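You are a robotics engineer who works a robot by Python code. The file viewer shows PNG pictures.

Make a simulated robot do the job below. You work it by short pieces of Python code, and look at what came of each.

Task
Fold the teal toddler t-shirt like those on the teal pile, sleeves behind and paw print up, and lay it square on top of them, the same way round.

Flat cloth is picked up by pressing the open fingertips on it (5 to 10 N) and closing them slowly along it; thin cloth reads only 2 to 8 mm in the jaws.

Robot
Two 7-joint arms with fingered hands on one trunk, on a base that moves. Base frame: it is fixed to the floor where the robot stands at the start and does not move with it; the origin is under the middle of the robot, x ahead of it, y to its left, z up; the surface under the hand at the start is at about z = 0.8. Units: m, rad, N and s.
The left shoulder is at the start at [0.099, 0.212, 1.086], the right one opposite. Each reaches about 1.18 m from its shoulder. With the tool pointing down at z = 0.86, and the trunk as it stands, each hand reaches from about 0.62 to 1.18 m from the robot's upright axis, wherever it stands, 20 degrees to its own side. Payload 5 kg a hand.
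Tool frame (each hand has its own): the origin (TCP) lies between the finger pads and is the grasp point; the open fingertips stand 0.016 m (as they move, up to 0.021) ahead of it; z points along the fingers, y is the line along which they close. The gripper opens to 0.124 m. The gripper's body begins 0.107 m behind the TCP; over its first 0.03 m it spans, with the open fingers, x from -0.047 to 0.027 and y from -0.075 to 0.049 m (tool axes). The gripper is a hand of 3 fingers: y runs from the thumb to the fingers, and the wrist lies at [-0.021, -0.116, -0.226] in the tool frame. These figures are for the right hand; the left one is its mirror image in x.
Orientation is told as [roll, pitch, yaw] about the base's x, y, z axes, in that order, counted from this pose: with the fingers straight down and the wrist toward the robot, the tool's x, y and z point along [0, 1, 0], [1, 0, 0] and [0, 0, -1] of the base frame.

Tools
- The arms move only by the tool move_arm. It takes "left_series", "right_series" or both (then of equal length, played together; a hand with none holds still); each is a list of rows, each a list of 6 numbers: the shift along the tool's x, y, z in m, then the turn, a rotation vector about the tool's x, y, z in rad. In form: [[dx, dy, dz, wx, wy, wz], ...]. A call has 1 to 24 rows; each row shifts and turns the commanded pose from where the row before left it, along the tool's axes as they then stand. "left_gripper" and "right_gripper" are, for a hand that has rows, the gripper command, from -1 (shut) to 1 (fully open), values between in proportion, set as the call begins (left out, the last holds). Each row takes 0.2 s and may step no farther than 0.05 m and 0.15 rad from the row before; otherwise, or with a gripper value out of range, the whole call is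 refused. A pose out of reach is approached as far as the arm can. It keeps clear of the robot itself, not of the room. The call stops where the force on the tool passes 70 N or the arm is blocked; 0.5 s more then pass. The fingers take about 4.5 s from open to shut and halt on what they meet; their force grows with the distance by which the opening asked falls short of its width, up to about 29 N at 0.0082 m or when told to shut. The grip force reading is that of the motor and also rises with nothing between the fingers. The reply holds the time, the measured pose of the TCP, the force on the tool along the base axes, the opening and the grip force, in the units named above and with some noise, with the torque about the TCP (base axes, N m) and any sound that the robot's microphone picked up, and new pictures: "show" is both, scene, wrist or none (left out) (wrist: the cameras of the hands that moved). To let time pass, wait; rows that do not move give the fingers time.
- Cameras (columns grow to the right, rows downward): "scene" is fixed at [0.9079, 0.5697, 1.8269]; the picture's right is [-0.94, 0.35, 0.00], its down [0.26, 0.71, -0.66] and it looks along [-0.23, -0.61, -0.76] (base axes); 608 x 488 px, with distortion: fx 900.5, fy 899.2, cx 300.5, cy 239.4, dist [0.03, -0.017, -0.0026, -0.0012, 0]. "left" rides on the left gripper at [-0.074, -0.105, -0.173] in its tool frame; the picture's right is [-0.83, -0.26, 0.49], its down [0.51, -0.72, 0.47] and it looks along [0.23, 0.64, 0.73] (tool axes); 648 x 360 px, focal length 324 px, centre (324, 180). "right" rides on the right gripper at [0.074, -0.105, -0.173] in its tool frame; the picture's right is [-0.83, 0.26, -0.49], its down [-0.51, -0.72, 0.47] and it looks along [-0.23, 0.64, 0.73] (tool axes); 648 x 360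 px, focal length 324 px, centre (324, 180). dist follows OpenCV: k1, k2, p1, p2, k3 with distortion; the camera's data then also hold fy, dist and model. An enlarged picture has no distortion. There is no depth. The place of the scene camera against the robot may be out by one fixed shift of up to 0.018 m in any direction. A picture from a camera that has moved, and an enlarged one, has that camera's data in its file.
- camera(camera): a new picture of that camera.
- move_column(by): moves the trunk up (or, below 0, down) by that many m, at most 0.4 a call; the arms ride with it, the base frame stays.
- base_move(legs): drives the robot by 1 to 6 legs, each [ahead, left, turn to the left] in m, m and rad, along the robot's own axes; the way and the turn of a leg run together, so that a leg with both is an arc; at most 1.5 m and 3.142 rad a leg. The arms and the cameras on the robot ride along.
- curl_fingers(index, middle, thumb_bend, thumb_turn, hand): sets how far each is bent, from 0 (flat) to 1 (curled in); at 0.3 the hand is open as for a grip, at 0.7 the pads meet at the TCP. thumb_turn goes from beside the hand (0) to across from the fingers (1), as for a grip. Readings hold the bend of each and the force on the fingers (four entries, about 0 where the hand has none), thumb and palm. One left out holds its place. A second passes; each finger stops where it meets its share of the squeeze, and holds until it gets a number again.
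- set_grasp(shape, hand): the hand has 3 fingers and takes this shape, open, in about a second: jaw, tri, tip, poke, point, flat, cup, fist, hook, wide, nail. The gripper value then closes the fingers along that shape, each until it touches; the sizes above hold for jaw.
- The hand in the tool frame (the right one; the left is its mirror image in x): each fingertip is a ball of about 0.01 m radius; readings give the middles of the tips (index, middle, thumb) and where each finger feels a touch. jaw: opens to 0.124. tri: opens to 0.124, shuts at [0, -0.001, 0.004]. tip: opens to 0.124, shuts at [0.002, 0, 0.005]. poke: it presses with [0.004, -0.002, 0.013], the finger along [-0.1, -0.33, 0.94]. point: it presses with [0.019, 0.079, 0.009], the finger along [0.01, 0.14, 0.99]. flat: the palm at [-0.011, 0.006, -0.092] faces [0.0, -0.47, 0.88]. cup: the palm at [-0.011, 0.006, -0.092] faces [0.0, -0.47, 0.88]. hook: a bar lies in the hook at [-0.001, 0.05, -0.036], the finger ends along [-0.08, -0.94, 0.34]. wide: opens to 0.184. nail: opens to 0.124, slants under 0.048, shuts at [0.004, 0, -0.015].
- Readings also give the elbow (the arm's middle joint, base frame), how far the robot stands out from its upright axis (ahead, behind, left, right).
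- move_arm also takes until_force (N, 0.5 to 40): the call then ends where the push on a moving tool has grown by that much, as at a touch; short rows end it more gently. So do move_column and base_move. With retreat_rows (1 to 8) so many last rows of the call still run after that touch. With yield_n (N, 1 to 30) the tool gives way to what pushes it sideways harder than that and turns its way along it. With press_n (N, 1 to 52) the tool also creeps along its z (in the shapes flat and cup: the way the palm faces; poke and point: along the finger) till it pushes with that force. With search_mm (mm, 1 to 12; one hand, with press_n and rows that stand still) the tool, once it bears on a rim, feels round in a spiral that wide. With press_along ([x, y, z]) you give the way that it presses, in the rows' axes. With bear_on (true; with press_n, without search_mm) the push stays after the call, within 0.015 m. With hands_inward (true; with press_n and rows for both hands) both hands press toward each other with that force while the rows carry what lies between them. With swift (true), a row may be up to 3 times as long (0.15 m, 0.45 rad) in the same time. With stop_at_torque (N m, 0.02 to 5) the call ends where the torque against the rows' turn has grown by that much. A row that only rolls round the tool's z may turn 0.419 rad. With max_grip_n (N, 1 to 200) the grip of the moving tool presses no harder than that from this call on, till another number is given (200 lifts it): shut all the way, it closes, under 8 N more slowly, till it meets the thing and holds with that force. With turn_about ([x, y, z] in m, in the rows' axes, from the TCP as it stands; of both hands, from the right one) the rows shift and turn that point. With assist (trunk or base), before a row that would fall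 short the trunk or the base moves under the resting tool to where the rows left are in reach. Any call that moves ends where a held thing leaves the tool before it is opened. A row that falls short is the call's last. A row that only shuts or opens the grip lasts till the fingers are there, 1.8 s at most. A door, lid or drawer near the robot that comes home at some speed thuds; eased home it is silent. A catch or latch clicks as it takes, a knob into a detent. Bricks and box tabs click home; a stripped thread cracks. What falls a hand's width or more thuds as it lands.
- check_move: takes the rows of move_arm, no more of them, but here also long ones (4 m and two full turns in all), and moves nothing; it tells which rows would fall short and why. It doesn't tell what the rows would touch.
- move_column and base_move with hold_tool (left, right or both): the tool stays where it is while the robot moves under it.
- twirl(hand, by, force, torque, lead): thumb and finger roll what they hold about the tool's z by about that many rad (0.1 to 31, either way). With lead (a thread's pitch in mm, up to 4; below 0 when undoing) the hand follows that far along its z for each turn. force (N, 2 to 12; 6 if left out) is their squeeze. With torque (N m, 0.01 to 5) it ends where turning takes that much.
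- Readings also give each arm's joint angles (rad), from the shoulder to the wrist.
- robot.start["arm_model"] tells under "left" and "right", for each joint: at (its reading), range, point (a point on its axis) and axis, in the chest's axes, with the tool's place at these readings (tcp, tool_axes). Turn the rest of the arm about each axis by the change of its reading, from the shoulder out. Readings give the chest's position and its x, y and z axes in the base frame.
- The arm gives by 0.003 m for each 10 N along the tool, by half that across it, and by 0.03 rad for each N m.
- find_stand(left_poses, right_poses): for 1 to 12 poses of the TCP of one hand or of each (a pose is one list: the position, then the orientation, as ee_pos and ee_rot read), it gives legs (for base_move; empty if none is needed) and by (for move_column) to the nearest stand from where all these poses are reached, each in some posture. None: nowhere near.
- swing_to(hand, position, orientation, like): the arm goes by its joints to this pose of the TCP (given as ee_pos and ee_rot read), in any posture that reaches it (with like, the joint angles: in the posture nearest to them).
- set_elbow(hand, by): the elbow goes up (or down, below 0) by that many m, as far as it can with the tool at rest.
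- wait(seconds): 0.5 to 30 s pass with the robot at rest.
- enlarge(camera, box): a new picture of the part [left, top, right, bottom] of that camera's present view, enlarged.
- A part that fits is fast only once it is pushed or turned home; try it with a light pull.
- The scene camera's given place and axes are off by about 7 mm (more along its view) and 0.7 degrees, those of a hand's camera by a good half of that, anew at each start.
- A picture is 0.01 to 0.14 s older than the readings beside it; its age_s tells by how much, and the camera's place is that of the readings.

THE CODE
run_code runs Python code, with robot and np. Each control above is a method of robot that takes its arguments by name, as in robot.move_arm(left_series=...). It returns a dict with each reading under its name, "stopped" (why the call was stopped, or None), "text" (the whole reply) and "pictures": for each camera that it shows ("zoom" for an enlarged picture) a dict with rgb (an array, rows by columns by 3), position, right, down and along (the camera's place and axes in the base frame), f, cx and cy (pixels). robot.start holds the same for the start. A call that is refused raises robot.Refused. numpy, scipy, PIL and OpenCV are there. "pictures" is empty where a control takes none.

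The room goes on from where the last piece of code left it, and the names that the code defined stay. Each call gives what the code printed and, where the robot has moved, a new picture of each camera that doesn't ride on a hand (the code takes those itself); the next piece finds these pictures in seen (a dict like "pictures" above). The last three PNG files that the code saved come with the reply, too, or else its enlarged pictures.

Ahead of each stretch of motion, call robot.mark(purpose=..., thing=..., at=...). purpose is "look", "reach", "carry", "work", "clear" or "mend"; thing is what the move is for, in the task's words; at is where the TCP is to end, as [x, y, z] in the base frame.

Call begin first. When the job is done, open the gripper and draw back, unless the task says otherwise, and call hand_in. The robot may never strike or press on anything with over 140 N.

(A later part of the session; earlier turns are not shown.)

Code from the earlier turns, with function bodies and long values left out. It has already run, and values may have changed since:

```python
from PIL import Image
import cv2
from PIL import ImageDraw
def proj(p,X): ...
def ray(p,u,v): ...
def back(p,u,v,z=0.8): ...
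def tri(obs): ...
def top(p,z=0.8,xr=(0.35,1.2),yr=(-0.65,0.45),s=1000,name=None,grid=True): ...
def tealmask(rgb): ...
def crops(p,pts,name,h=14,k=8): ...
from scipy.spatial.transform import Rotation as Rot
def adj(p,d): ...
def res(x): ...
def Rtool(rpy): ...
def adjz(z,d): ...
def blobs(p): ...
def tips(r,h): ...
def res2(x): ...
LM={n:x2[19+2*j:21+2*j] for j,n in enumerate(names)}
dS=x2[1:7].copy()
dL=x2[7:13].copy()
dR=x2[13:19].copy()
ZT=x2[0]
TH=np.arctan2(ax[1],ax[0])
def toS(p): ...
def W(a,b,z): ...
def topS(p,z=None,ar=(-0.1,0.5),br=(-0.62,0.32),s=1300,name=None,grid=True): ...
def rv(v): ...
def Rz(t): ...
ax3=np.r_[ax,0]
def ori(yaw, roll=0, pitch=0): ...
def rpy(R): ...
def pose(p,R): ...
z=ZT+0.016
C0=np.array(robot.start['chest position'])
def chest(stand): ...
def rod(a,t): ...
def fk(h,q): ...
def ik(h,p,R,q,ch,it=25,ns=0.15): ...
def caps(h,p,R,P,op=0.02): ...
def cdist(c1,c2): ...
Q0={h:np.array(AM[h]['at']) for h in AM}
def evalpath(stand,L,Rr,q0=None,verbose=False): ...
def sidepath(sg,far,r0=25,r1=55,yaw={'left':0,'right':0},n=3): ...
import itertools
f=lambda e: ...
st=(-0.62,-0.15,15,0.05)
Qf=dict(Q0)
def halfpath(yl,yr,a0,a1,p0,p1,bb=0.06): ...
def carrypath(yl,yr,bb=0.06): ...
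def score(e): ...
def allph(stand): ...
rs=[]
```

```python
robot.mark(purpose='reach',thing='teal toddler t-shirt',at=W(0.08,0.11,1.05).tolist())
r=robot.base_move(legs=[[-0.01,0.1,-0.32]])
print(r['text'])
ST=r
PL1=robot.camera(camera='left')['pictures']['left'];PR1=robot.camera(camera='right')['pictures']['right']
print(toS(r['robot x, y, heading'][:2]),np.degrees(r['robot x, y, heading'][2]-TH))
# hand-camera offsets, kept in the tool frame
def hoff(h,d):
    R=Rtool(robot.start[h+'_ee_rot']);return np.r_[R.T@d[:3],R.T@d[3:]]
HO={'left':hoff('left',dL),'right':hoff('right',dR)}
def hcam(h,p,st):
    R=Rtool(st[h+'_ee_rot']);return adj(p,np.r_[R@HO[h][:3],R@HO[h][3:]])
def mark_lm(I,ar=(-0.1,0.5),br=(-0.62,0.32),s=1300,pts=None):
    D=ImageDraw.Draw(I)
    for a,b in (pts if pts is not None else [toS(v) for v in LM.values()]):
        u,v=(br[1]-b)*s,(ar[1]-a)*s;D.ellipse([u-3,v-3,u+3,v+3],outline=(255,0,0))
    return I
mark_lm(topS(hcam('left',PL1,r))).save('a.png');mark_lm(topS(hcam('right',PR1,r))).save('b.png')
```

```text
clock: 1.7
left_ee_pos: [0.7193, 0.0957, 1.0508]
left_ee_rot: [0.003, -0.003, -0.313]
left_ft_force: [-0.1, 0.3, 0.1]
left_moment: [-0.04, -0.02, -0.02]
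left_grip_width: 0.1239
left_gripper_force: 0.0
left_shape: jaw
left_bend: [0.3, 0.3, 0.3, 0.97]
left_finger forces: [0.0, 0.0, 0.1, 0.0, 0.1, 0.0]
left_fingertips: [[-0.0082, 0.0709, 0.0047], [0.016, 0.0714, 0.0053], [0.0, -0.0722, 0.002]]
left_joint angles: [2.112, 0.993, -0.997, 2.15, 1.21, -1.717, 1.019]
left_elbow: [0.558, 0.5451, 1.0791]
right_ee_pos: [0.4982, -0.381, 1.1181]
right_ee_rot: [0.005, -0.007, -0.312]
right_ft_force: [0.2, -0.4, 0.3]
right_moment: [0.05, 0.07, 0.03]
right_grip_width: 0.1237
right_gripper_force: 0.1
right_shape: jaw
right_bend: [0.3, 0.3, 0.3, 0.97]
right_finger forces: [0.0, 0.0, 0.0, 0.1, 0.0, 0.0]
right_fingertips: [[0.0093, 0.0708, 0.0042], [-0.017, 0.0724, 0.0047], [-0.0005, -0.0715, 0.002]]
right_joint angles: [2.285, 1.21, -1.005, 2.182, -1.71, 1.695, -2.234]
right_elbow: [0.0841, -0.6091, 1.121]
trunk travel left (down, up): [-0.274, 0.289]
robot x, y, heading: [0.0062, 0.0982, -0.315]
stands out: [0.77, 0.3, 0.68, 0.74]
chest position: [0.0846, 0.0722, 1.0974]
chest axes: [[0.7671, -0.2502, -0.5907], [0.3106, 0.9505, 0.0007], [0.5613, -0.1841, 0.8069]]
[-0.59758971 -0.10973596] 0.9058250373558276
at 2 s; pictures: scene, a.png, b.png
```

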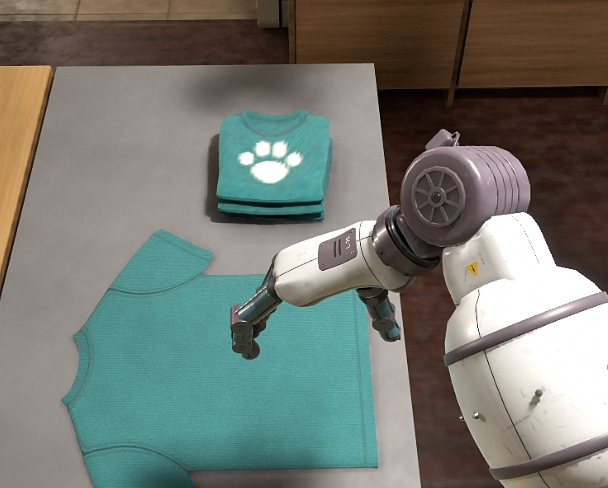

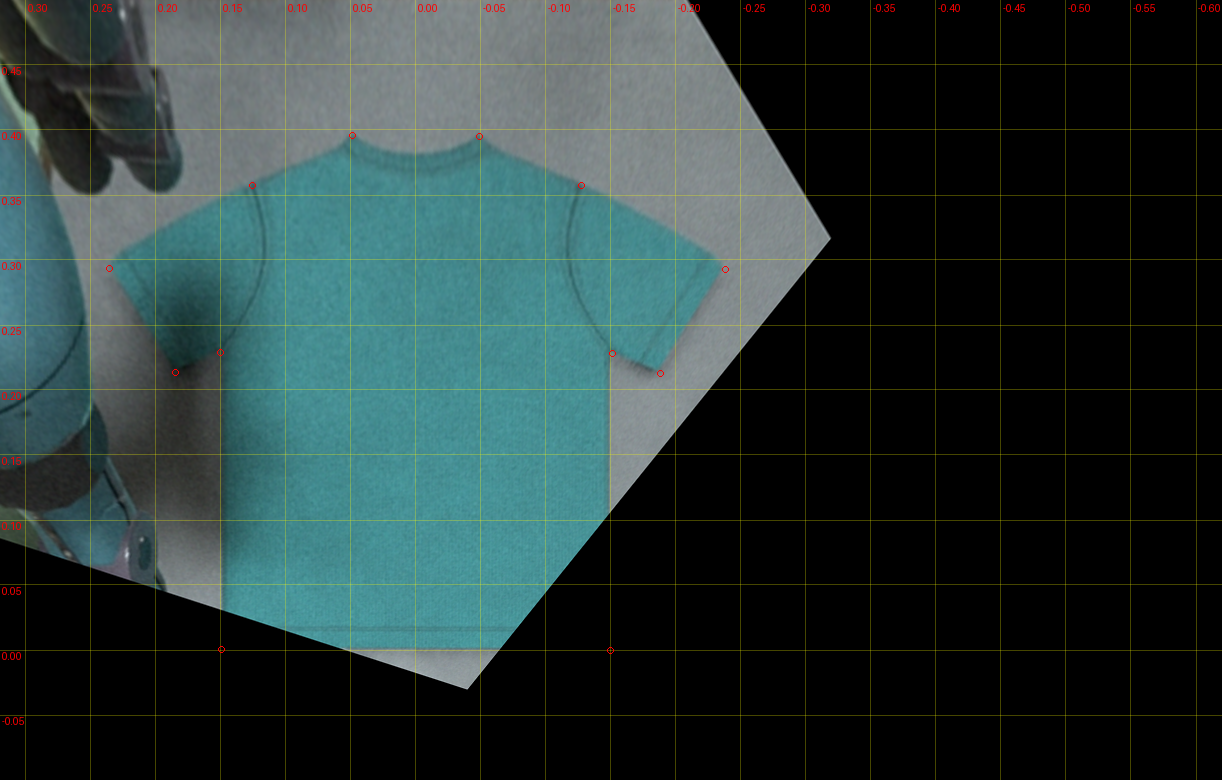

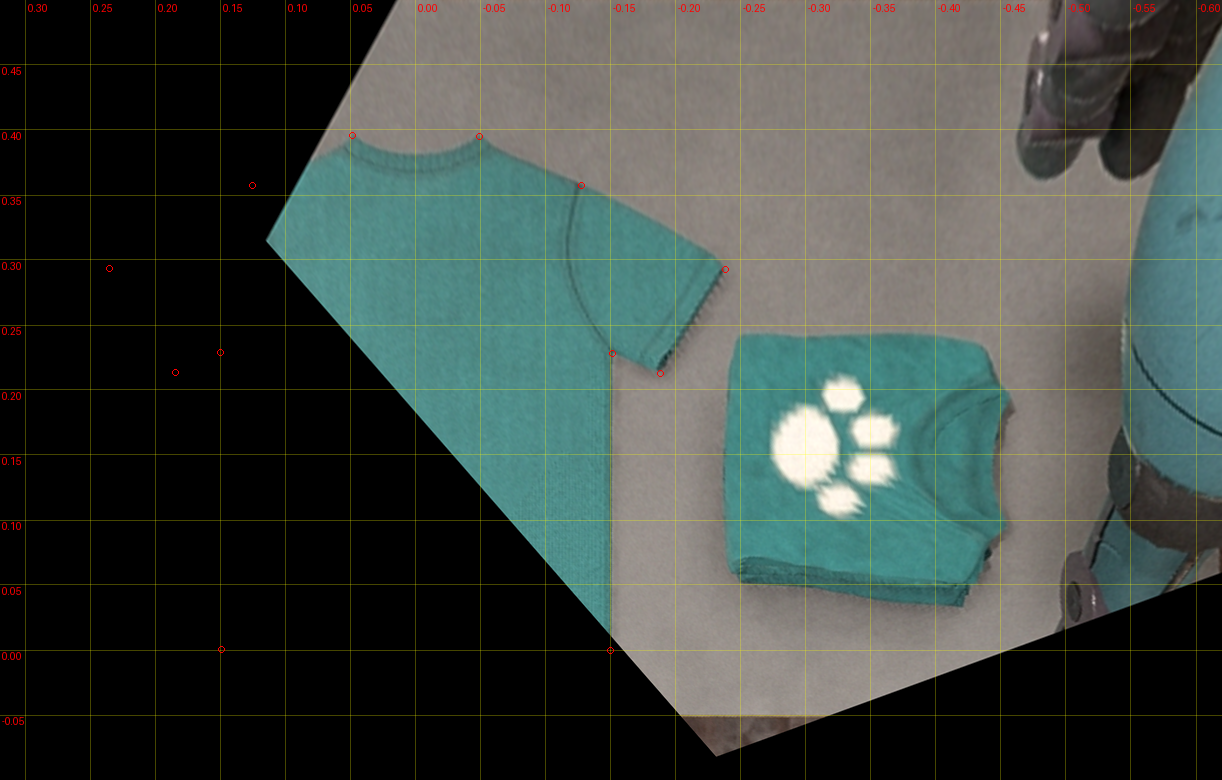

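```python
PR1a=hcam('right',PR1,ST)
c=proj(PR1a,W(0.11,-0.345,0.85));print(c)
Z3=robot.enlarge(camera='right',box=[int(c[0]-125),int(c[1]-90),int(c[0]+125),min(360,int(c[1]+90))])['pictures']['zoom']
Z3a=hcam('right',Z3,ST)
print(blobs(Z3))
topS(Z3a,z=0.86,ar=(-0.02,0.26),br=(-0.52,-0.2),s=2500,name='b.png')
Image.fromarray(Z3['rgb']).resize((1296,720),Image.LANCZOS).save('a.png')
```

```text
[208.43857585 239.9246639 ]
[([347.9, 102.1], 781), ([288.3, 123.0], 3789), ([358.1, 142.4], 943), ([338.4, 171.4], 993), ([291.5, 181.7], 1001)]
at 2 s; pictures: b.png, a.png
```

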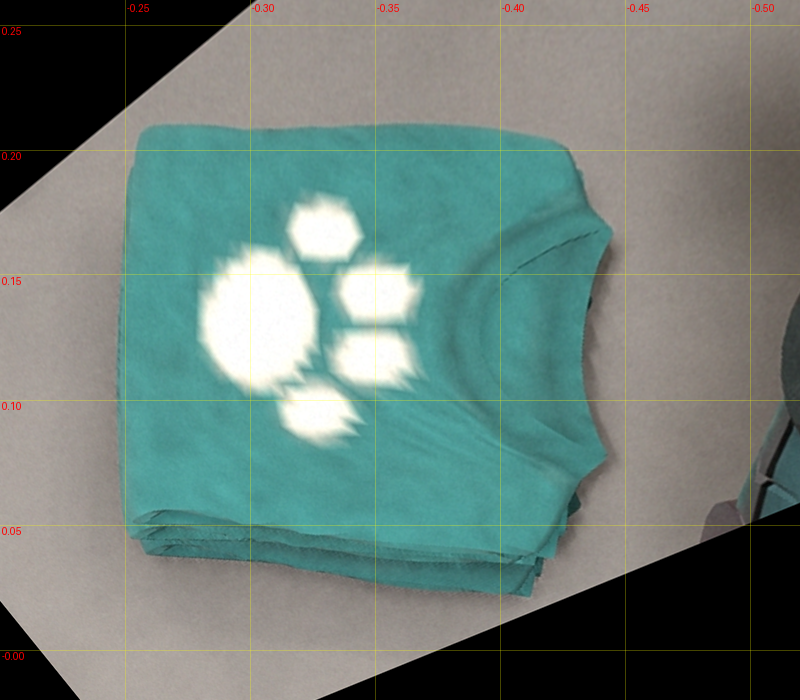

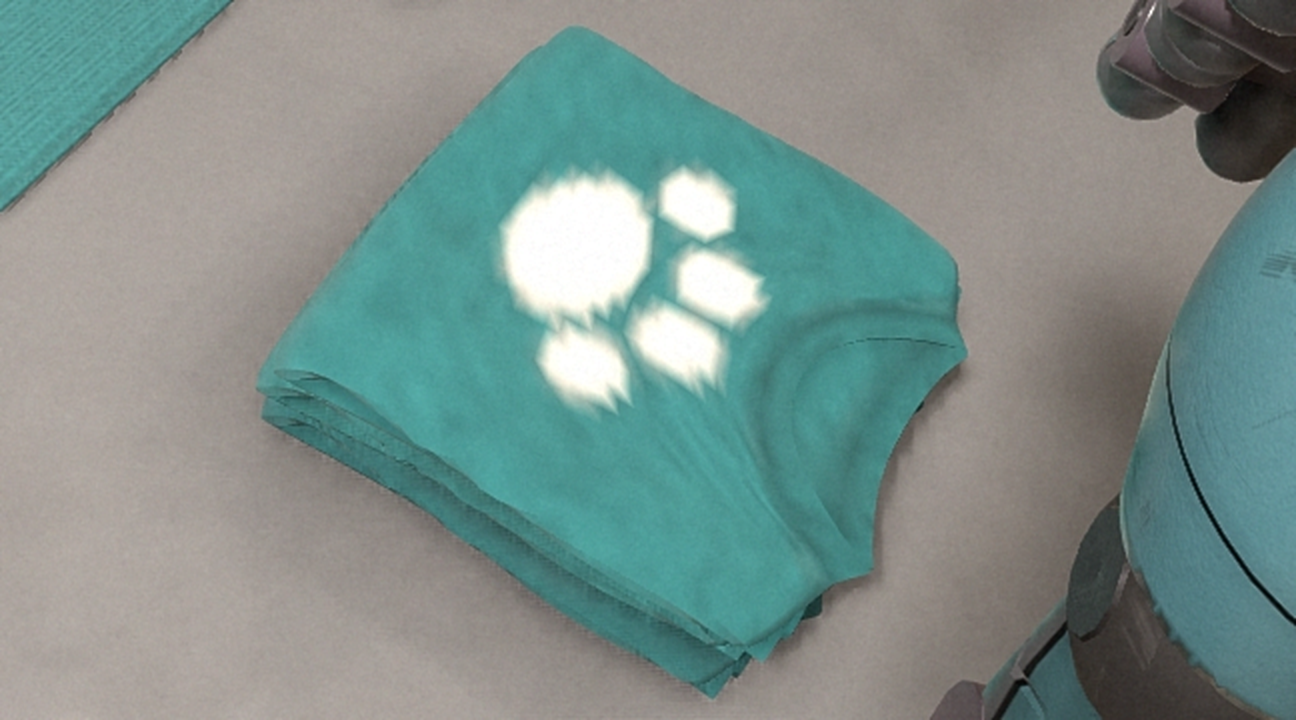

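```python
def cur_stand(st):
    a,b=toS(st['robot x, y, heading'][:2]);return (a,b,np.degrees(st['robot x, y, heading'][2]-TH),st['chest position'][2]-C0[2])
stand=cur_stand(ST);print(stand)
for sg in (-1,1):
    for far in ('left','right'):
        near='left' if far=='right' else 'right'
        for yf,yn in [(30,0),(30,-10),(30,10),(15,0),(15,-10),(0,0),(0,-10),(0,10)]:
            print(sg,far,yf*sg,yn*sg,[(r1,tuple(f(evalpath(stand,*sidepath(sg,far,15,r1,{far:yf*sg,near:yn*sg},n=4),q0=Qf)).values())) for r1 in (40,55)])
```

```text
(np.float64(-0.5975897065452066), np.float64(-0.10973595505193946), np.float64(0.9058250373558276), np.float64(-0.00019999999999997797))
-1 left -30 0 [(40, (0.64, 0.19, 0.066, 0.0, 0.036)), (55, (0.64, 0.13, 0.066, 0.0, -0.016))]
-1 left -30 10 [(40, (0.64, 0.2, 0.065, 0.0, 0.036)), (55, (0.64, 0.16, 0.065, 0.0, -0.016))]
-1 left -30 -10 [(40, (0.64, 0.16, 0.067, 0.0, 0.036)), (55, (0.64, 0.1, 0.067, 0.0, -0.016))]
-1 left -15 0 [(40, (0.54, 0.19, 0.049, 0.0, 0.062)), (55, (0.54, 0.13, 0.049, 0.0, 0.023))]
-1 left -15 10 [(40, (0.54, 0.2, 0.048, 0.0, 0.062)), (55, (0.54, 0.16, 0.048, 0.0, 0.023))]
-1 left 0 0 [(40, (0.43, 0.19, 0.037, 0.0, 0.078)), (55, (0.43, 0.13, 0.037, 0.0, 0.045))]
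-1 left 0 10 [(40, (0.43, 0.2, 0.036, 0.0, 0.078)), (55, (0.43, 0.16, 0.036, 0.0, 0.053))]
-1 left 0 -10 [(40, (0.43, 0.16, 0.037, 0.0, 0.078)), (55, (0.43, 0.1, 0.037, 0.0, 0.031))]
-1 right -30 0 [(40, (0.18, 0.12, 0.018, 0.0, 0.064)), (55, (0.18, 0.02, 0.004, 0.0, 0.01))]
-1 right -30 10 [(40, (0.18, 0.12, 0.017, 0.0, 0.064)), (55, (0.17, 0.02, 0.003, 0.0, 0.01))]
-1 right -30 -10 [(40, (0.19, 0.12, 0.019, 0.0, 0.064)), (55, (0.19, 0.02, 0.004, 0.0, 0.01))]
-1 right -15 0 [(40, (0.18, 0.19, 0.029, 0.0, 0.075)), (55, (0.18, 0.11, 0.019, 0.0, 0.024))]
-1 right -15 10 [(40, (0.18, 0.19, 0.029, 0.0, 0.075)), (55, (0.17, 0.11, 0.018, 0.0, 0.024))]
-1 right 0 0 [(40, (0.18, 0.26, 0.04, 0.0, 0.078)), (55, (0.18, 0.18, 0.036, 0.0, 0.045))]
-1 right 0 10 [(40, (0.18, 0.26, 0.04, 0.0, 0.078)), (55, (0.17, 0.18, 0.036, 0.0, 0.045))]
-1 right 0 -10 [(40, (0.19, 0.26, 0.039, 0.0, 0.078)), (55, (0.19, 0.18, 0.035, 0.0, 0.045))]
1 left 30 0 [(40, (0.09, 0.27, 0.025, 0.0, 0.064)), (55, (0.02, 0.27, 0.027, 0.0, 0.01))]
1 left 30 -10 [(40, (0.09, 0.27, 0.01, 0.0, 0.064)), (55, (0.02, 0.26, 0.01, 0.0, 0.01))]
1 left 30 10 [(40, (0.09, 0.27, 0.024, 0.0, 0.064)), (55, (0.02, 0.28, 0.027, 0.0, 0.01))]
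1 left 15 0 [(40, (0.15, 0.27, 0.024, 0.0, 0.075)), (55, (0.06, 0.27, 0.027, 0.0, 0.024))]
1 left 15 -10 [(40, (0.15, 0.27, 0.017, 0.0, 0.075)), (55, (0.06, 0.26, 0.017, 0.0, 0.024))]
1 left 0 0 [(40, (0.24, 0.27, 0.031, 0.0, 0.078)), (55, (0.14, 0.27, 0.036, 0.0, 0.045))]
1 left 0 -10 [(40, (0.24, 0.27, 0.031, 0.0, 0.078)), (55, (0.14, 0.26, 0.031, 0.0, 0.045))]
1 left 0 10 [(40, (0.24, 0.27, 0.03, 0.0, 0.078)), (55, (0.14, 0.28, 0.035, 0.0, 0.045))]
1 right 30 0 [(40, (0.08, 0.26, 0.066, 0.0, 0.044)), (55, (0.06, 0.26, 0.066, 0.0, 0.01))]
1 right 30 -10 [(40, (0.1, 0.26, 0.065, 0.0, 0.044)), (55, (0.07, 0.26, 0.065, 0.0, 0.01))]
1 right 30 10 [(40, (0.08, 0.26, 0.067, 0.0, 0.044)), (55, (0.03, 0.26, 0.067, 0.0, 0.01))]
1 right 15 0 [(40, (0.08, 0.22, 0.052, 0.0, 0.06)), (55, (0.06, 0.22, 0.052, 0.0, 0.027))]
1 right 15 -10 [(40, (0.1, 0.22, 0.051, 0.0, 0.06)), (55, (0.07, 0.22, 0.051, 0.0, 0.027))]
1 right 0 0 [(40, (0.08, 0.16, 0.038, 0.0, 0.078)), (55, (0.06, 0.16, 0.038, 0.0, 0.04))]
1 right 0 -10 [(40, (0.1, 0.16, 0.037, 0.0, 0.078)), (55, (0.07, 0.16, 0.037, 0.0, 0.04))]
1 right 0 10 [(40, (0.08, 0.16, 0.037, 0.0, 0.078)), (55, (0.03, 0.16, 0.037, 0.0, 0.031))]
at 2 s; pictures: none, as the robot has not moved
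```

```python
def chest_now(st): return np.array(st['chest position']),np.array(st['chest axes']).T
ch=chest_now(ST)
pt=W(0.24,-0.23,ZT+0.2);Rt=ori(0,8)
qt,e,m,P=ik('right',pt,Rt,Qf['right'],ch,it=40);print(qt.round(2),e,m)
q0=np.array(ST['right_joint angles'])
for t in np.linspace(0,1,9):
    p,R,P,A=fk('right',q0+(qt-q0)*t);p=ch[1]@p+ch[0];print(t,toS(p).round(3),p[2].round(3),(ch[1]@R[:,2]).round(2))
def pose_of(st,h): return np.array(st[h+'_ee_pos']),Rtool(st[h+'_ee_rot'])
def rows_from(p0,R0,path):
    rows=[]
    for p,R in path:
        rows.append([float(v) for v in np.r_[R0.T@(p-p0),Rot.from_matrix(R0.T@R).as_rotvec()]]);p0,R0=p,R
    return rows
def slerp(R0,R1,t): return R0@rv(Rot.from_matrix(R0.T@R1).as_rotvec()*t)
def seg(a,b,n,lift=0,ease=True):
    out=[]
    for t in np.arange(1,n+1)/n:
        s=(0.5*t+0.5*(3*t*t-2*t**3)) if ease else t
        out.append((a[0]+(b[0]-a[0])*s+[0,0,lift*np.sin(np.pi*s)],slerp(a[1],b[1],s)))
    return out
def chk(L=None,R=None,st=None):
    st=st or ST;kw={}
    if L: kw['left_series']=rows_from(*pose_of(st,'left'),L)
    if R: kw['right_series']=rows_from(*pose_of(st,'right'),R)
    return robot.check_move(**kw)['text']
# whole first fold in the present wrist branch
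L,R=sidepath(-1,'right',15,55,{'left':-10,'right':0},n=5)
print(chk(L,R))
L2,R2=sidepath(1,'left',15,55,{'left':0,'right':10},n=5)
print(chk(L2,R2))
```

```text
[ 2.19  0.77 -1.24  1.77  1.15 -1.43  1.03] 6.428593710673281e-16 0.5785666790049822
0.0 [ 0.023 -0.403] 1.119 [ 0.01  0.   -1.  ]
0.125 [ 0.012 -0.252] 1.155 [ 0.03  0.65 -0.76]
0.25 [ 0.003 -0.159] 1.257 [ 0.01  0.99 -0.11]
0.375 [ 0.047 -0.142] 1.368 [0.18 0.81 0.57]
0.5 [ 0.146 -0.176] 1.418 [0.55 0.25 0.8 ]
0.625 [ 0.254 -0.22 ] 1.374 [ 0.87 -0.25  0.42]
0.75 [ 0.319 -0.244] 1.257 [ 0.88 -0.39 -0.27]
0.875 [ 0.311 -0.243] 1.119 [ 0.53 -0.2  -0.82]
1.0 [ 0.24 -0.23] 1.011 [ 0.05  0.13 -0.99]
every row is in reach
left fingertips at the last pose, as now bent (base frame): [[0.697, -0.065, 0.857], [0.705, -0.053, 0.836], [0.572, 0.0, 0.831]]
right fingertips at the last pose, as now bent (base frame): [[0.938, -0.061, 0.833], [0.934, -0.075, 0.853], [0.802, -0.018, 0.841]]
every row is in reach
left fingertips at the last pose, as now bent (base frame): [[0.912, -0.14, 0.832], [0.916, -0.125, 0.852], [0.777, -0.09, 0.841]]
right fingertips at the last pose, as now bent (base frame): [[0.723, 0.012, 0.857], [0.723, -0.002, 0.837], [0.584, 0.037, 0.831]]
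at 2 s; pictures: scene
```

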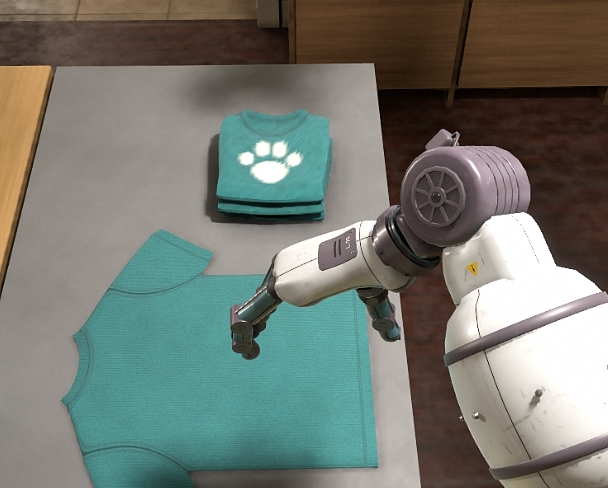

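```python
LOG=[]
def status(r):
    print('t',r['clock'],'stopped',r['stopped'])
    for h in ('left','right'):
        p=np.array(r[h+'_ee_pos'])
        print(' ',h,'S',toS(p).round(4),'z',p[2].round(4),'F',r[h+'_ft_force'],'w',r[h+'_grip_width'],'g',r[h+'_gripper_force'],'ff',r[h+'_finger forces'],'q',np.round(r[h+'_joint angles'],2).tolist())
def go(L=None,R=None,gl=None,gr=None,show='wrist',**kw):
    global ST,PIC
    if L: kw['left_series']=rows_from(*pose_of(ST,'left'),L)
    if R: kw['right_series']=rows_from(*pose_of(ST,'right'),R)
    if gl is not None: kw['left_gripper']=gl
    if gr is not None: kw['right_gripper']=gr
    if show: kw['show']=show
    r=robot.move_arm(**kw);ST=r;PIC=r['pictures'];LOG.append(r);status(r)
    return r
def gv(w): return 2*w/0.124-1
def wrists(name='w.png',k=1.0):
    global PIC
    ims=[]
    for h in ('left','right'):
        p=robot.camera(camera=h)['pictures'][h];PIC[h]=p;ims.append(p['rgb'])
    im=np.vstack(ims);Image.fromarray(im).resize((int(im.shape[1]*1.6),int(im.shape[0]*1.6)),Image.LANCZOS).save(name)
zh=ZT+0.05
pL=(W(0.042,-0.1365,zh),ori(-5));pR=(W(0.270,-0.197,zh),ori(0))
a=pose_of(ST,'right')
R=seg(a,pR,16,lift=0.05);L=seg(pose_of(ST,'left'),pL,16,lift=0.03)
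print(chk(L,R))
print(evalpath(stand,L,R))
```

```text
every row is in reach
left fingertips at the last pose, as now bent (base frame): [[0.664, -0.171, 0.857], [0.674, -0.148, 0.856], [0.537, -0.105, 0.859]]
right fingertips at the last pose, as now bent (base frame): [[0.869, -0.28, 0.857], [0.861, -0.304, 0.856], [0.73, -0.242, 0.859]]
{'mL': np.float64(0.28), 'mR': np.float64(0.34), 'clear': np.float64(0.052), 'err': np.float64(0.0), 'low': np.float64(0.133)}
at 2 s; pictures: scene
```

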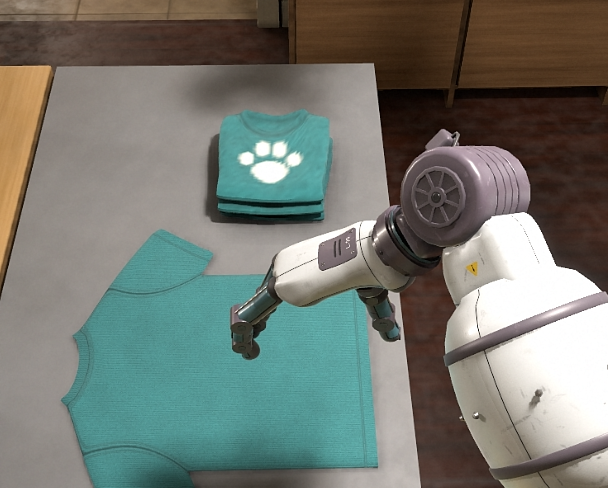

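```python
robot.mark(purpose='reach',thing='teal toddler t-shirt (right sleeve and hem corner)',at=W(0.27,-0.197,ZT+0.018).tolist())
r=go(L,R,gv(0.042),gv(0.042))
print(r['left_fingertips'],r['right_fingertips'],r['chest position'])
def overlay(name='w.png',extra=[]):
    ims=[]
    for h in ('left','right'):
        p=robot.camera(camera=h)['pictures'][h];PIC[h]=p;q=hcam(h,p,ST)
        im=cv2.resize(p['rgb'],None,fx=2,fy=2,interpolation=cv2.INTER_CUBIC)
        for v in LM.values():
            u=proj(q,np.r_[v,ZT])*2+.5
            if abs(u).max()<3000: cv2.circle(im,(int(u[0]),int(u[1])),4,(255,0,0),1)
        for t in tips(ST,h):
            u=proj(q,t)*2+.5;cv2.circle(im,(int(u[0]),int(u[1])),int(2*324*0.01/((t-q['position'])@q['along'])),(255,255,0),1)
            u=proj(q,np.r_[t[:2],ZT])*2+.5;cv2.drawMarker(im,(int(u[0]),int(u[1])),(255,0,255),cv2.MARKER_CROSS,10,1)
        Image.fromarray(im).save(h+'.png')
overlay()
```

```text
t 5.5 stopped None
  left S [ 0.0417 -0.1347] z 0.8617 F [0.0, 0.0, -0.1] w 0.0424 g 0.0 ff [0.0, 0.0, 0.1, 0.1, 0.0, 0.0] q [1.94, 0.54, -1.3, 2.21, 0.82, -1.74, 1.38]
  right S [ 0.2689 -0.1961] z 0.8619 F [-0.1, -0.3, 0.1] w 0.0435 g 0.0 ff [0.0, 0.1, 0.0, 0.0, 0.0, 0.0] q [2.01, 0.65, -1.31, 1.71, -2.26, 1.4, -2.1]
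[[-0.0074, 0.03, 0.005], [0.0159, 0.0306, 0.0046], [0.0001, -0.0325, 0.0029]] [[0.0078, 0.0306, 0.0053], [-0.0153, 0.03, 0.0046], [0.0002, -0.0319, 0.0032]] [0.0839, 0.0735, 1.0982]
at 5 s; pictures: scene, left.png, right.png
```

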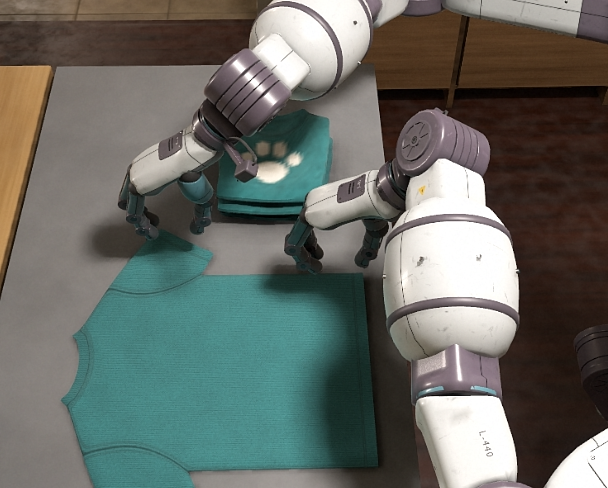

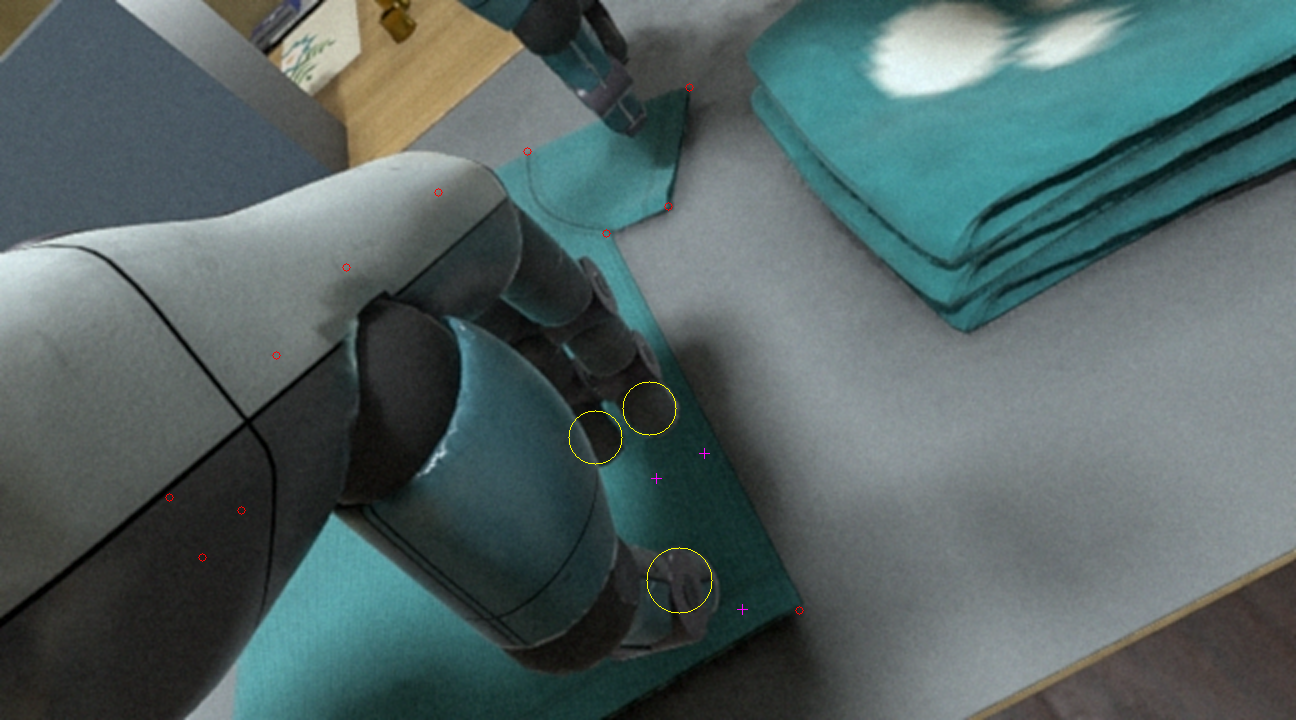

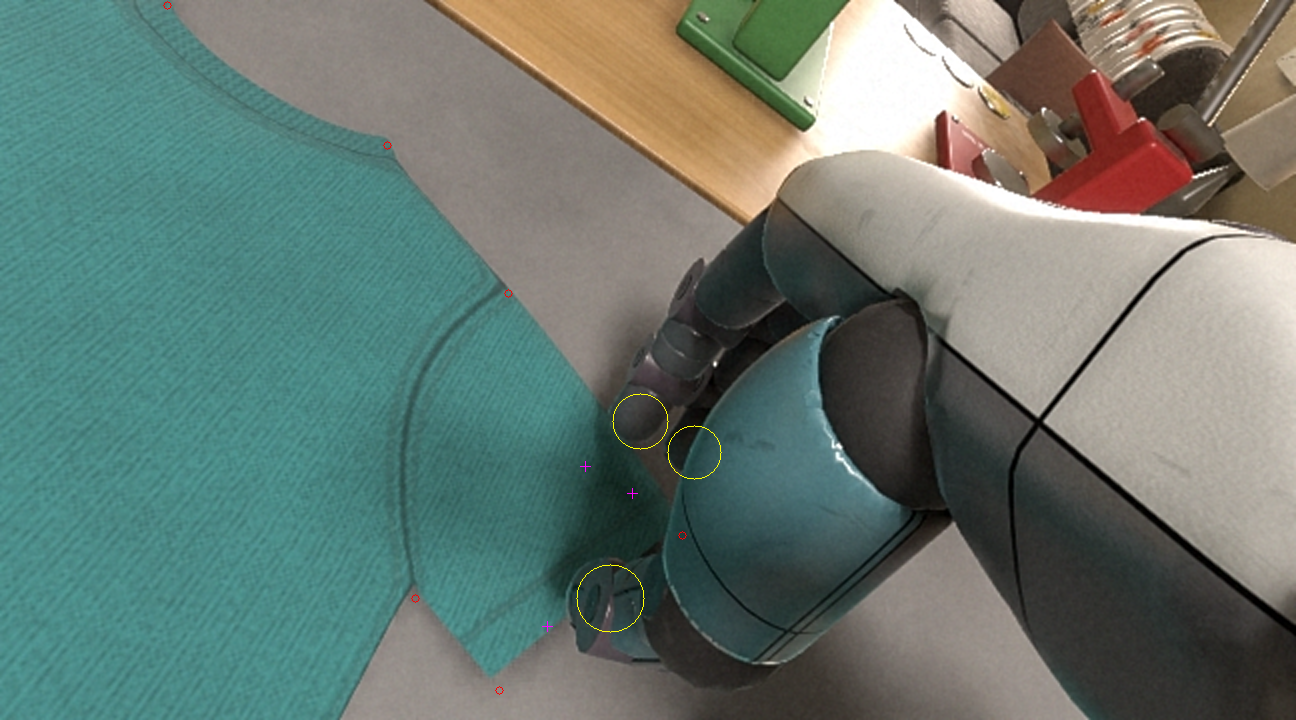

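```python
tL=(W(0.042,-0.136,0.843),ori(-5,0,1.5));tR=(W(0.272,-0.191,0.843),ori(0,0,1.5))
L=seg(pose_of(ST,'left'),tL,3,ease=False);R=seg(pose_of(ST,'right'),tR,3,ease=False)
L+=[L[-1]]*5;R+=[R[-1]]*5
r=go(L,R,press_n=7)
print(r['text'])
print(tips(r,'left')[:,2],tips(r,'right')[:,2])
overlay()
```

```text
t 7.6 stopped None
  left S [ 0.0417 -0.1365] z 0.8211 F [0.1, 0.1, 0.0] w 0.0424 g 0.0 ff [0.0, 0.0, 0.1, 0.0, 0.0, 0.0] q [1.88, 0.55, -1.32, 2.19, 0.76, -1.7, 1.38]
  right S [ 0.2727 -0.1907] z 0.8217 F [0.4, -0.3, 4.7] w 0.0435 g 0.2 ff [0.0, 0.1, 0.0, 0.0, 0.1, 0.1] q [1.97, 0.64, -1.33, 1.68, -2.29, 1.36, -2.09]
clock: 7.6
left_ee_pos: [0.6021, -0.1348, 0.8211]
left_ee_rot: [-0.005, 0.021, -0.417]
left_ft_force: [0.1, 0.1, 0.0]
left_mean force: [0.03, -0.04, 0.14]
left_moment: [-0.01, 0.01, 0.01]
left_grip_width: 0.0424
left_gripper_force: 0.0
left_shape: jaw
left_bend: [0.57, 0.56, 0.56, 1.0]
left_finger forces: [0.0, 0.0, 0.1, 0.0, 0.0, 0.0]
left_fingertips: [[-0.0074, 0.03, 0.005], [0.0159, 0.0306, 0.0046], [0.0001, -0.0325, 0.0029]]
left_joint angles: [1.878, 0.545, -1.323, 2.194, 0.759, -1.7, 1.382]
left_elbow: [0.621, 0.3499, 0.9591]
right_ee_pos: [0.803, -0.261, 0.8217]
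right_ee_rot: [0.002, 0.016, -0.331]
right_ft_force: [0.4, -0.3, 4.7]
right_mean force: [0.22, -0.12, 1.38]
right_moment: [-0.02, -0.16, 0.02]
right_grip_width: 0.0435
right_gripper_force: 0.2
right_shape: jaw
right_bend: [0.57, 0.56, 0.55, 1.0]
right_finger forces: [0.0, 0.1, 0.0, 0.0, 0.1, 0.1]
right_fingertips: [[0.0082, 0.0297, 0.0046], [-0.0153, 0.03, 0.0046], [0.0002, -0.0319, 0.0032]]
right_joint angles: [1.969, 0.637, -1.33, 1.684, -2.286, 1.365, -2.087]
right_elbow: [0.3309, -0.4999, 1.0021]
left joints allow a turn about the tool's z of: [2.094, -0.873]
right joints allow a turn about the tool's z of: [5.411, -0.698]
trunk travel left (down, up): [-0.274, 0.289]
robot x, y, heading: [0.0063, 0.0986, -0.315]
stands out: [0.95, 0.3, 0.51, 0.56]
chest position: [0.0839, 0.0737, 1.0983]
chest axes: [[0.7677, -0.2511, -0.5895], [0.3109, 0.9504, 0.0], [0.5603, -0.1833, 0.8077]]
[0.8155082  0.81577904 0.81888263] [0.81664182 0.81659002 0.81901119]
at 8 s; pictures: scene, left.png, right.png
```

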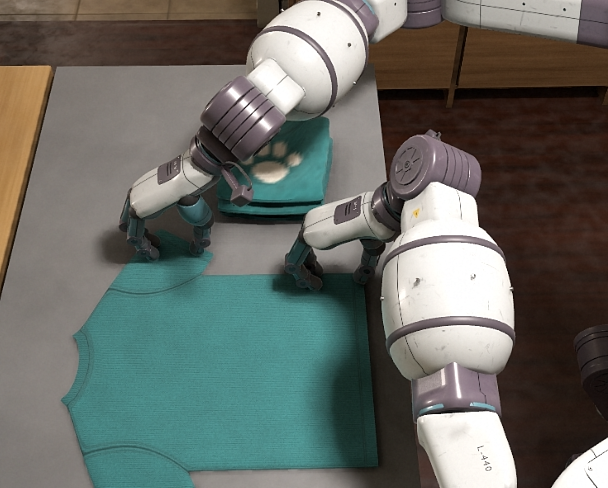

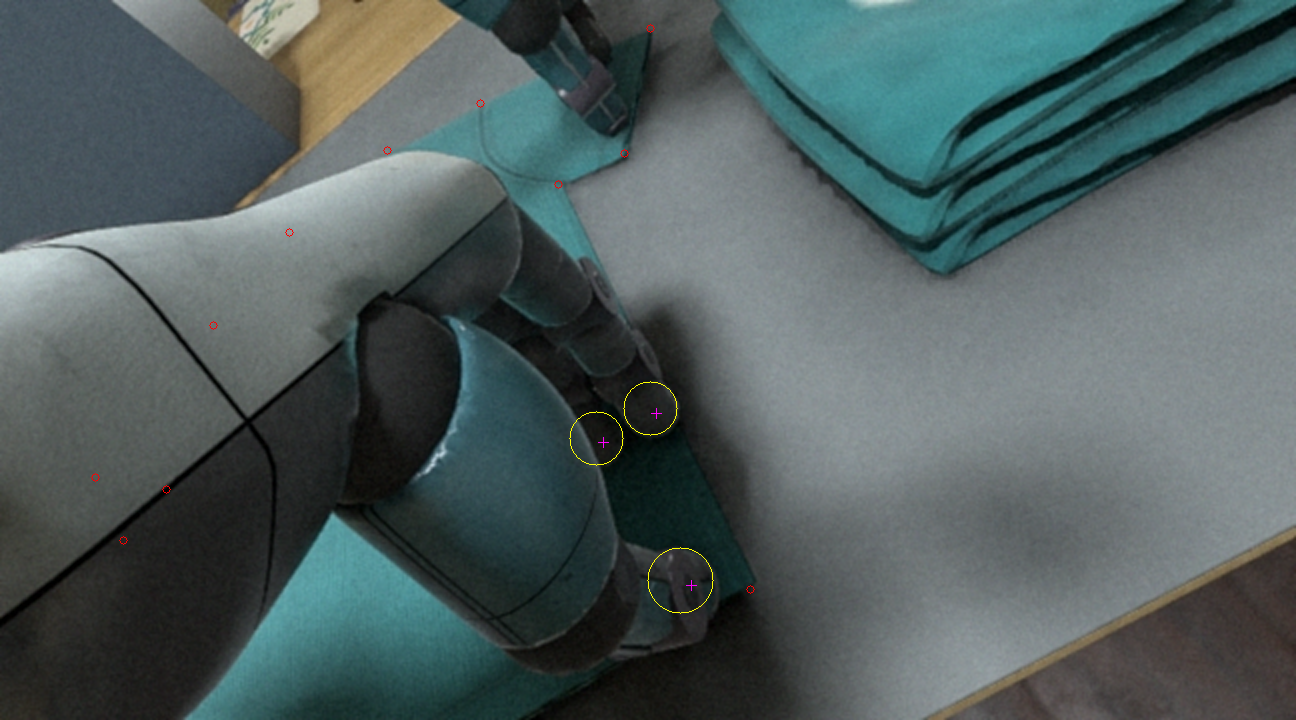

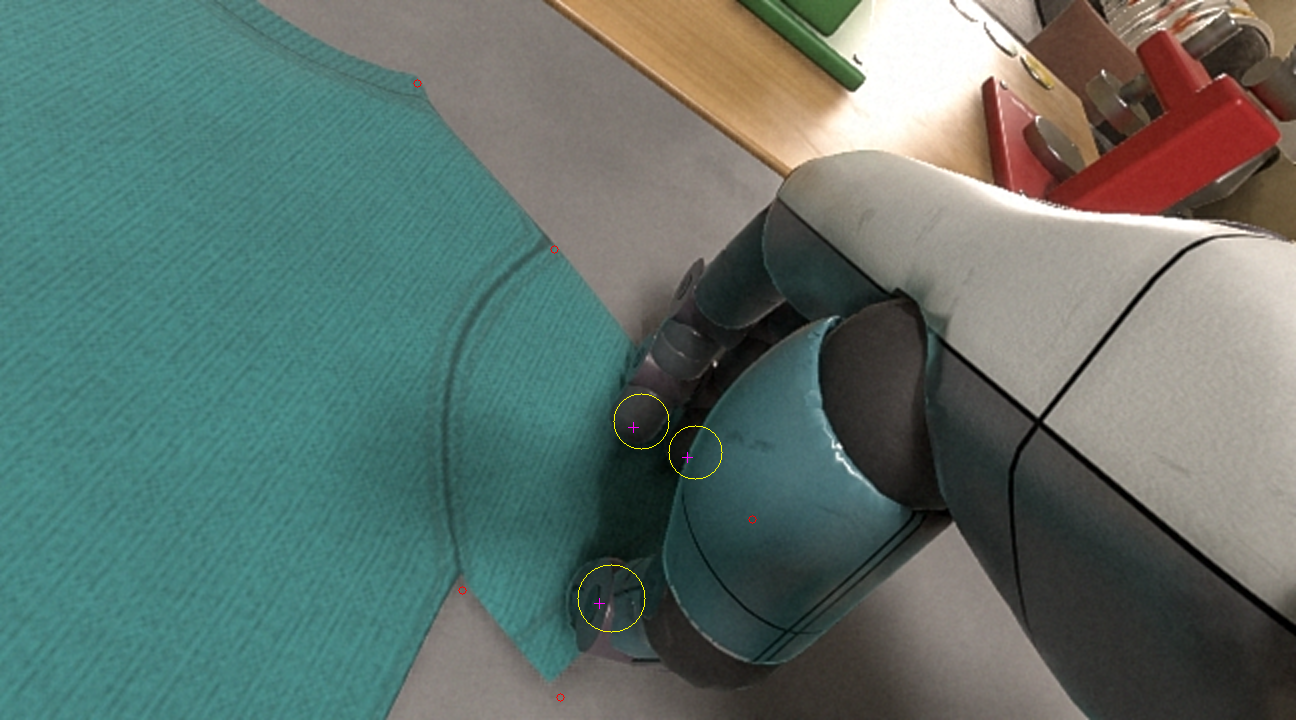

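```python
pl,_=pose_of(ST,'left');pr,_=pose_of(ST,'right')
L=seg(pose_of(ST,'left'),(pl,ori(-5,0,-1.7)),2,ease=False);R=seg(pose_of(ST,'right'),(pr,ori(0,0,-1.7)),2,ease=False)
L+=[L[-1]]*3;R+=[R[-1]]*3
r=go(L,R,press_n=7,show=None)
print(r['left_moment'],r['right_moment'])
print(tips(r,'left')[:,2],tips(r,'right')[:,2])
```

```text
t 9.3 stopped None
  left S [ 0.0415 -0.1369] z 0.8193 F [0.0, 0.4, 7.1] w 0.0413 g 0.1 ff [0.1, 0.1, 0.0, 0.0, 0.0, 0.1] q [1.87, 0.55, -1.34, 2.22, 0.7, -1.7, 1.4]
  right S [ 0.2718 -0.1904] z 0.8213 F [-0.1, -0.5, 7.0] w 0.0405 g 0.0 ff [0.1, 0.0, 0.1, 0.0, 0.0, 0.0] q [1.96, 0.65, -1.33, 1.71, -2.33, 1.35, -2.06]
[0.14, 0.23, 0.0] [0.06, 0.09, -0.01]
[0.81515665 0.81432499 0.81390929] [0.8169247  0.81842002 0.81658641]
at 9 s; pictures: scene
```

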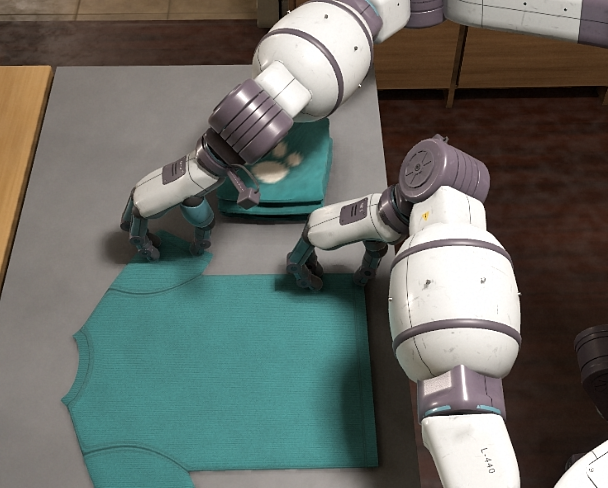

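```python
robot.mark(purpose='work',thing='teal toddler t-shirt (pinch right sleeve and hem corner)',at=W(0.255,-0.19,0.821).tolist())
def pinch_rows(h,R1,shift,n=7,still=3):
    p,R=pose_of(ST,h);out=[]
    for i in range(1,n+1): out.append((p+shift*i/n,slerp(R,R1,min(1,i/1.0))))
    return out+[out[-1]]*still
L=pinch_rows('left',ori(-5,0,-0.6),ax3*0.016);R=pinch_rows('right',ori(0,0,-1.2),-ax3*0.016)
r=go(L,R,-1,-1,press_n=7)
print(r['left_moment'],r['right_moment'],r['left_fingertips'],r['right_fingertips'])
wrists()
robot.enlarge(camera='scene',box=[100,170,400,330]);
```

```text
t 11.8 stopped None
  left S [ 0.0575 -0.137 ] z 0.8188 F [-1.2, -0.7, 5.3] w 0.0 g 28.7 ff [0.1, 0.0, 0.0, 0.1, 0.1, 0.0] q [1.87, 0.54, -1.33, 2.17, 0.72, -1.68, 1.36]
  right S [ 0.2551 -0.1895] z 0.8209 F [-0.6, 1.6, 6.1] w 0.0 g 28.3 ff [0.0, 0.0, 0.1, 0.1, 0.9, 0.0] q [1.96, 0.67, -1.34, 1.76, -2.34, 1.36, -2.04]
[0.05, 0.12, 0.01] [0.08, 0.04, 0.01] [[-0.0092, 0.0024, 0.0053], [0.0169, 0.0036, 0.0036], [-0.0004, -0.0141, 0.0053]] [[0.0102, 0.0037, 0.0044], [-0.0158, 0.0037, 0.0041], [-0.0006, -0.0087, 0.0044]]
at 12 s; pictures: scene, w.png
```

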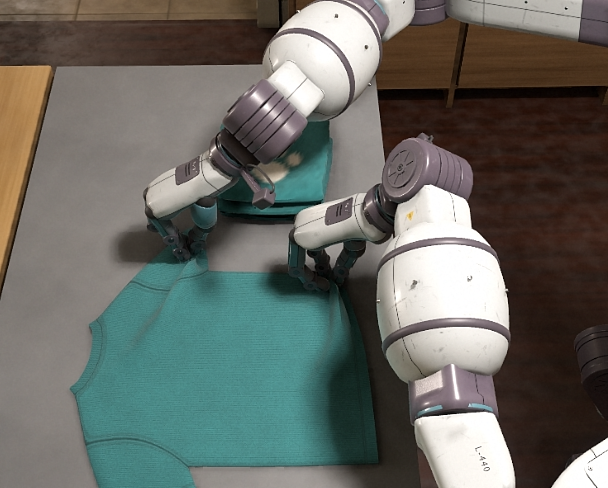

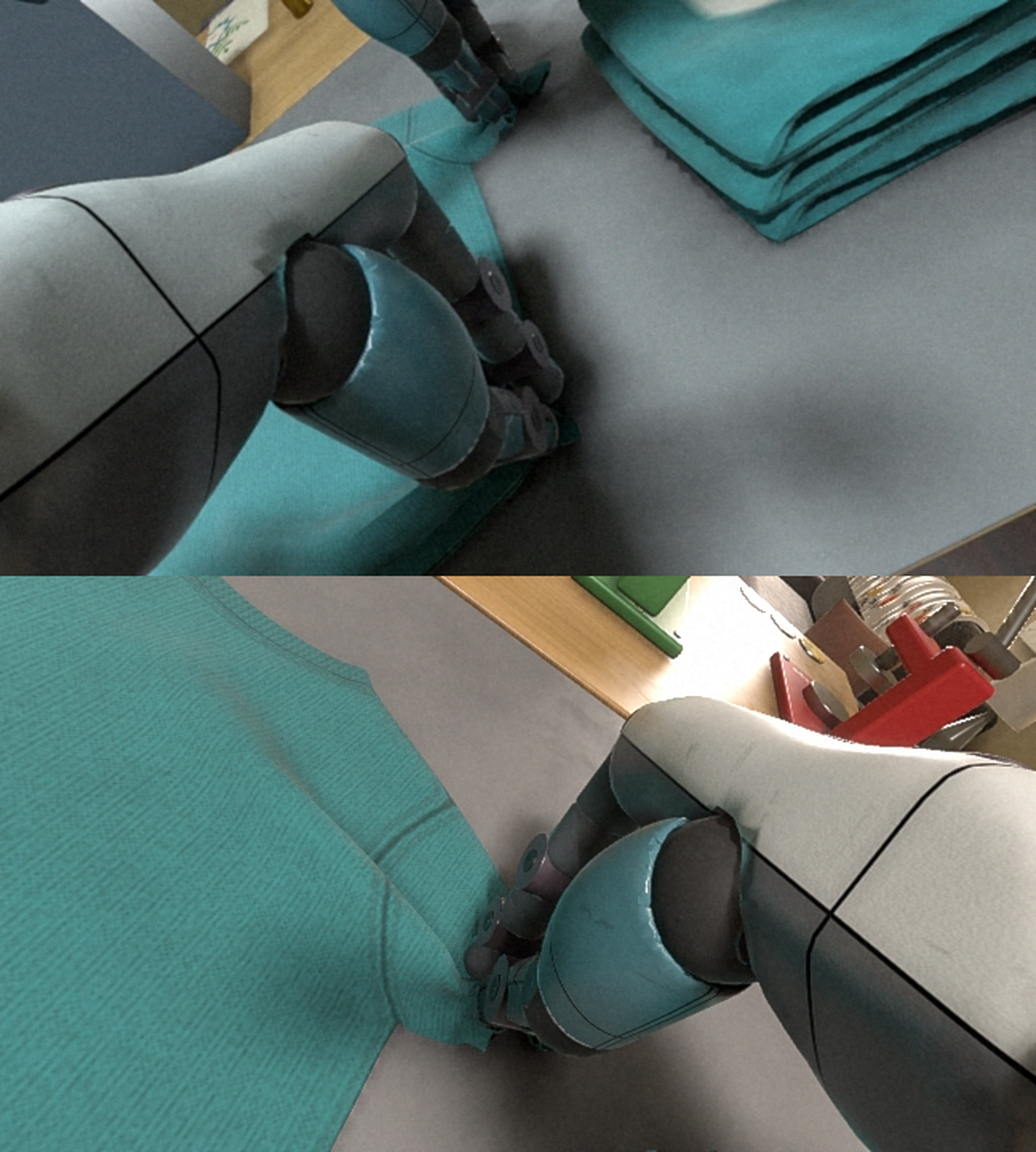

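```python
def scene(): return adj(robot.camera(camera='scene')['pictures']['scene'],dS)
def zoomS(box):
    return adj(robot.enlarge(camera='scene',box=box)['pictures']['zoom'],dS)
ZT0=ZT;ZT=0.808
def savez(p,name,k=2): Image.fromarray(p['rgb']).resize((int(p['rgb'].shape[1]*k),int(p['rgb'].shape[0]*k)),Image.LANCZOS).save(name)
savez(zoomS([110,190,390,380]),'a.png')
savez(robot.enlarge(camera='left',box=[270,10,400,100])['pictures']['zoom'],'b.png',1.5)
mark_lm(topS(scene(),z=ZT0)).save('c.png')
```

```text
at 12 s; pictures: a.png, b.png, c.png
```

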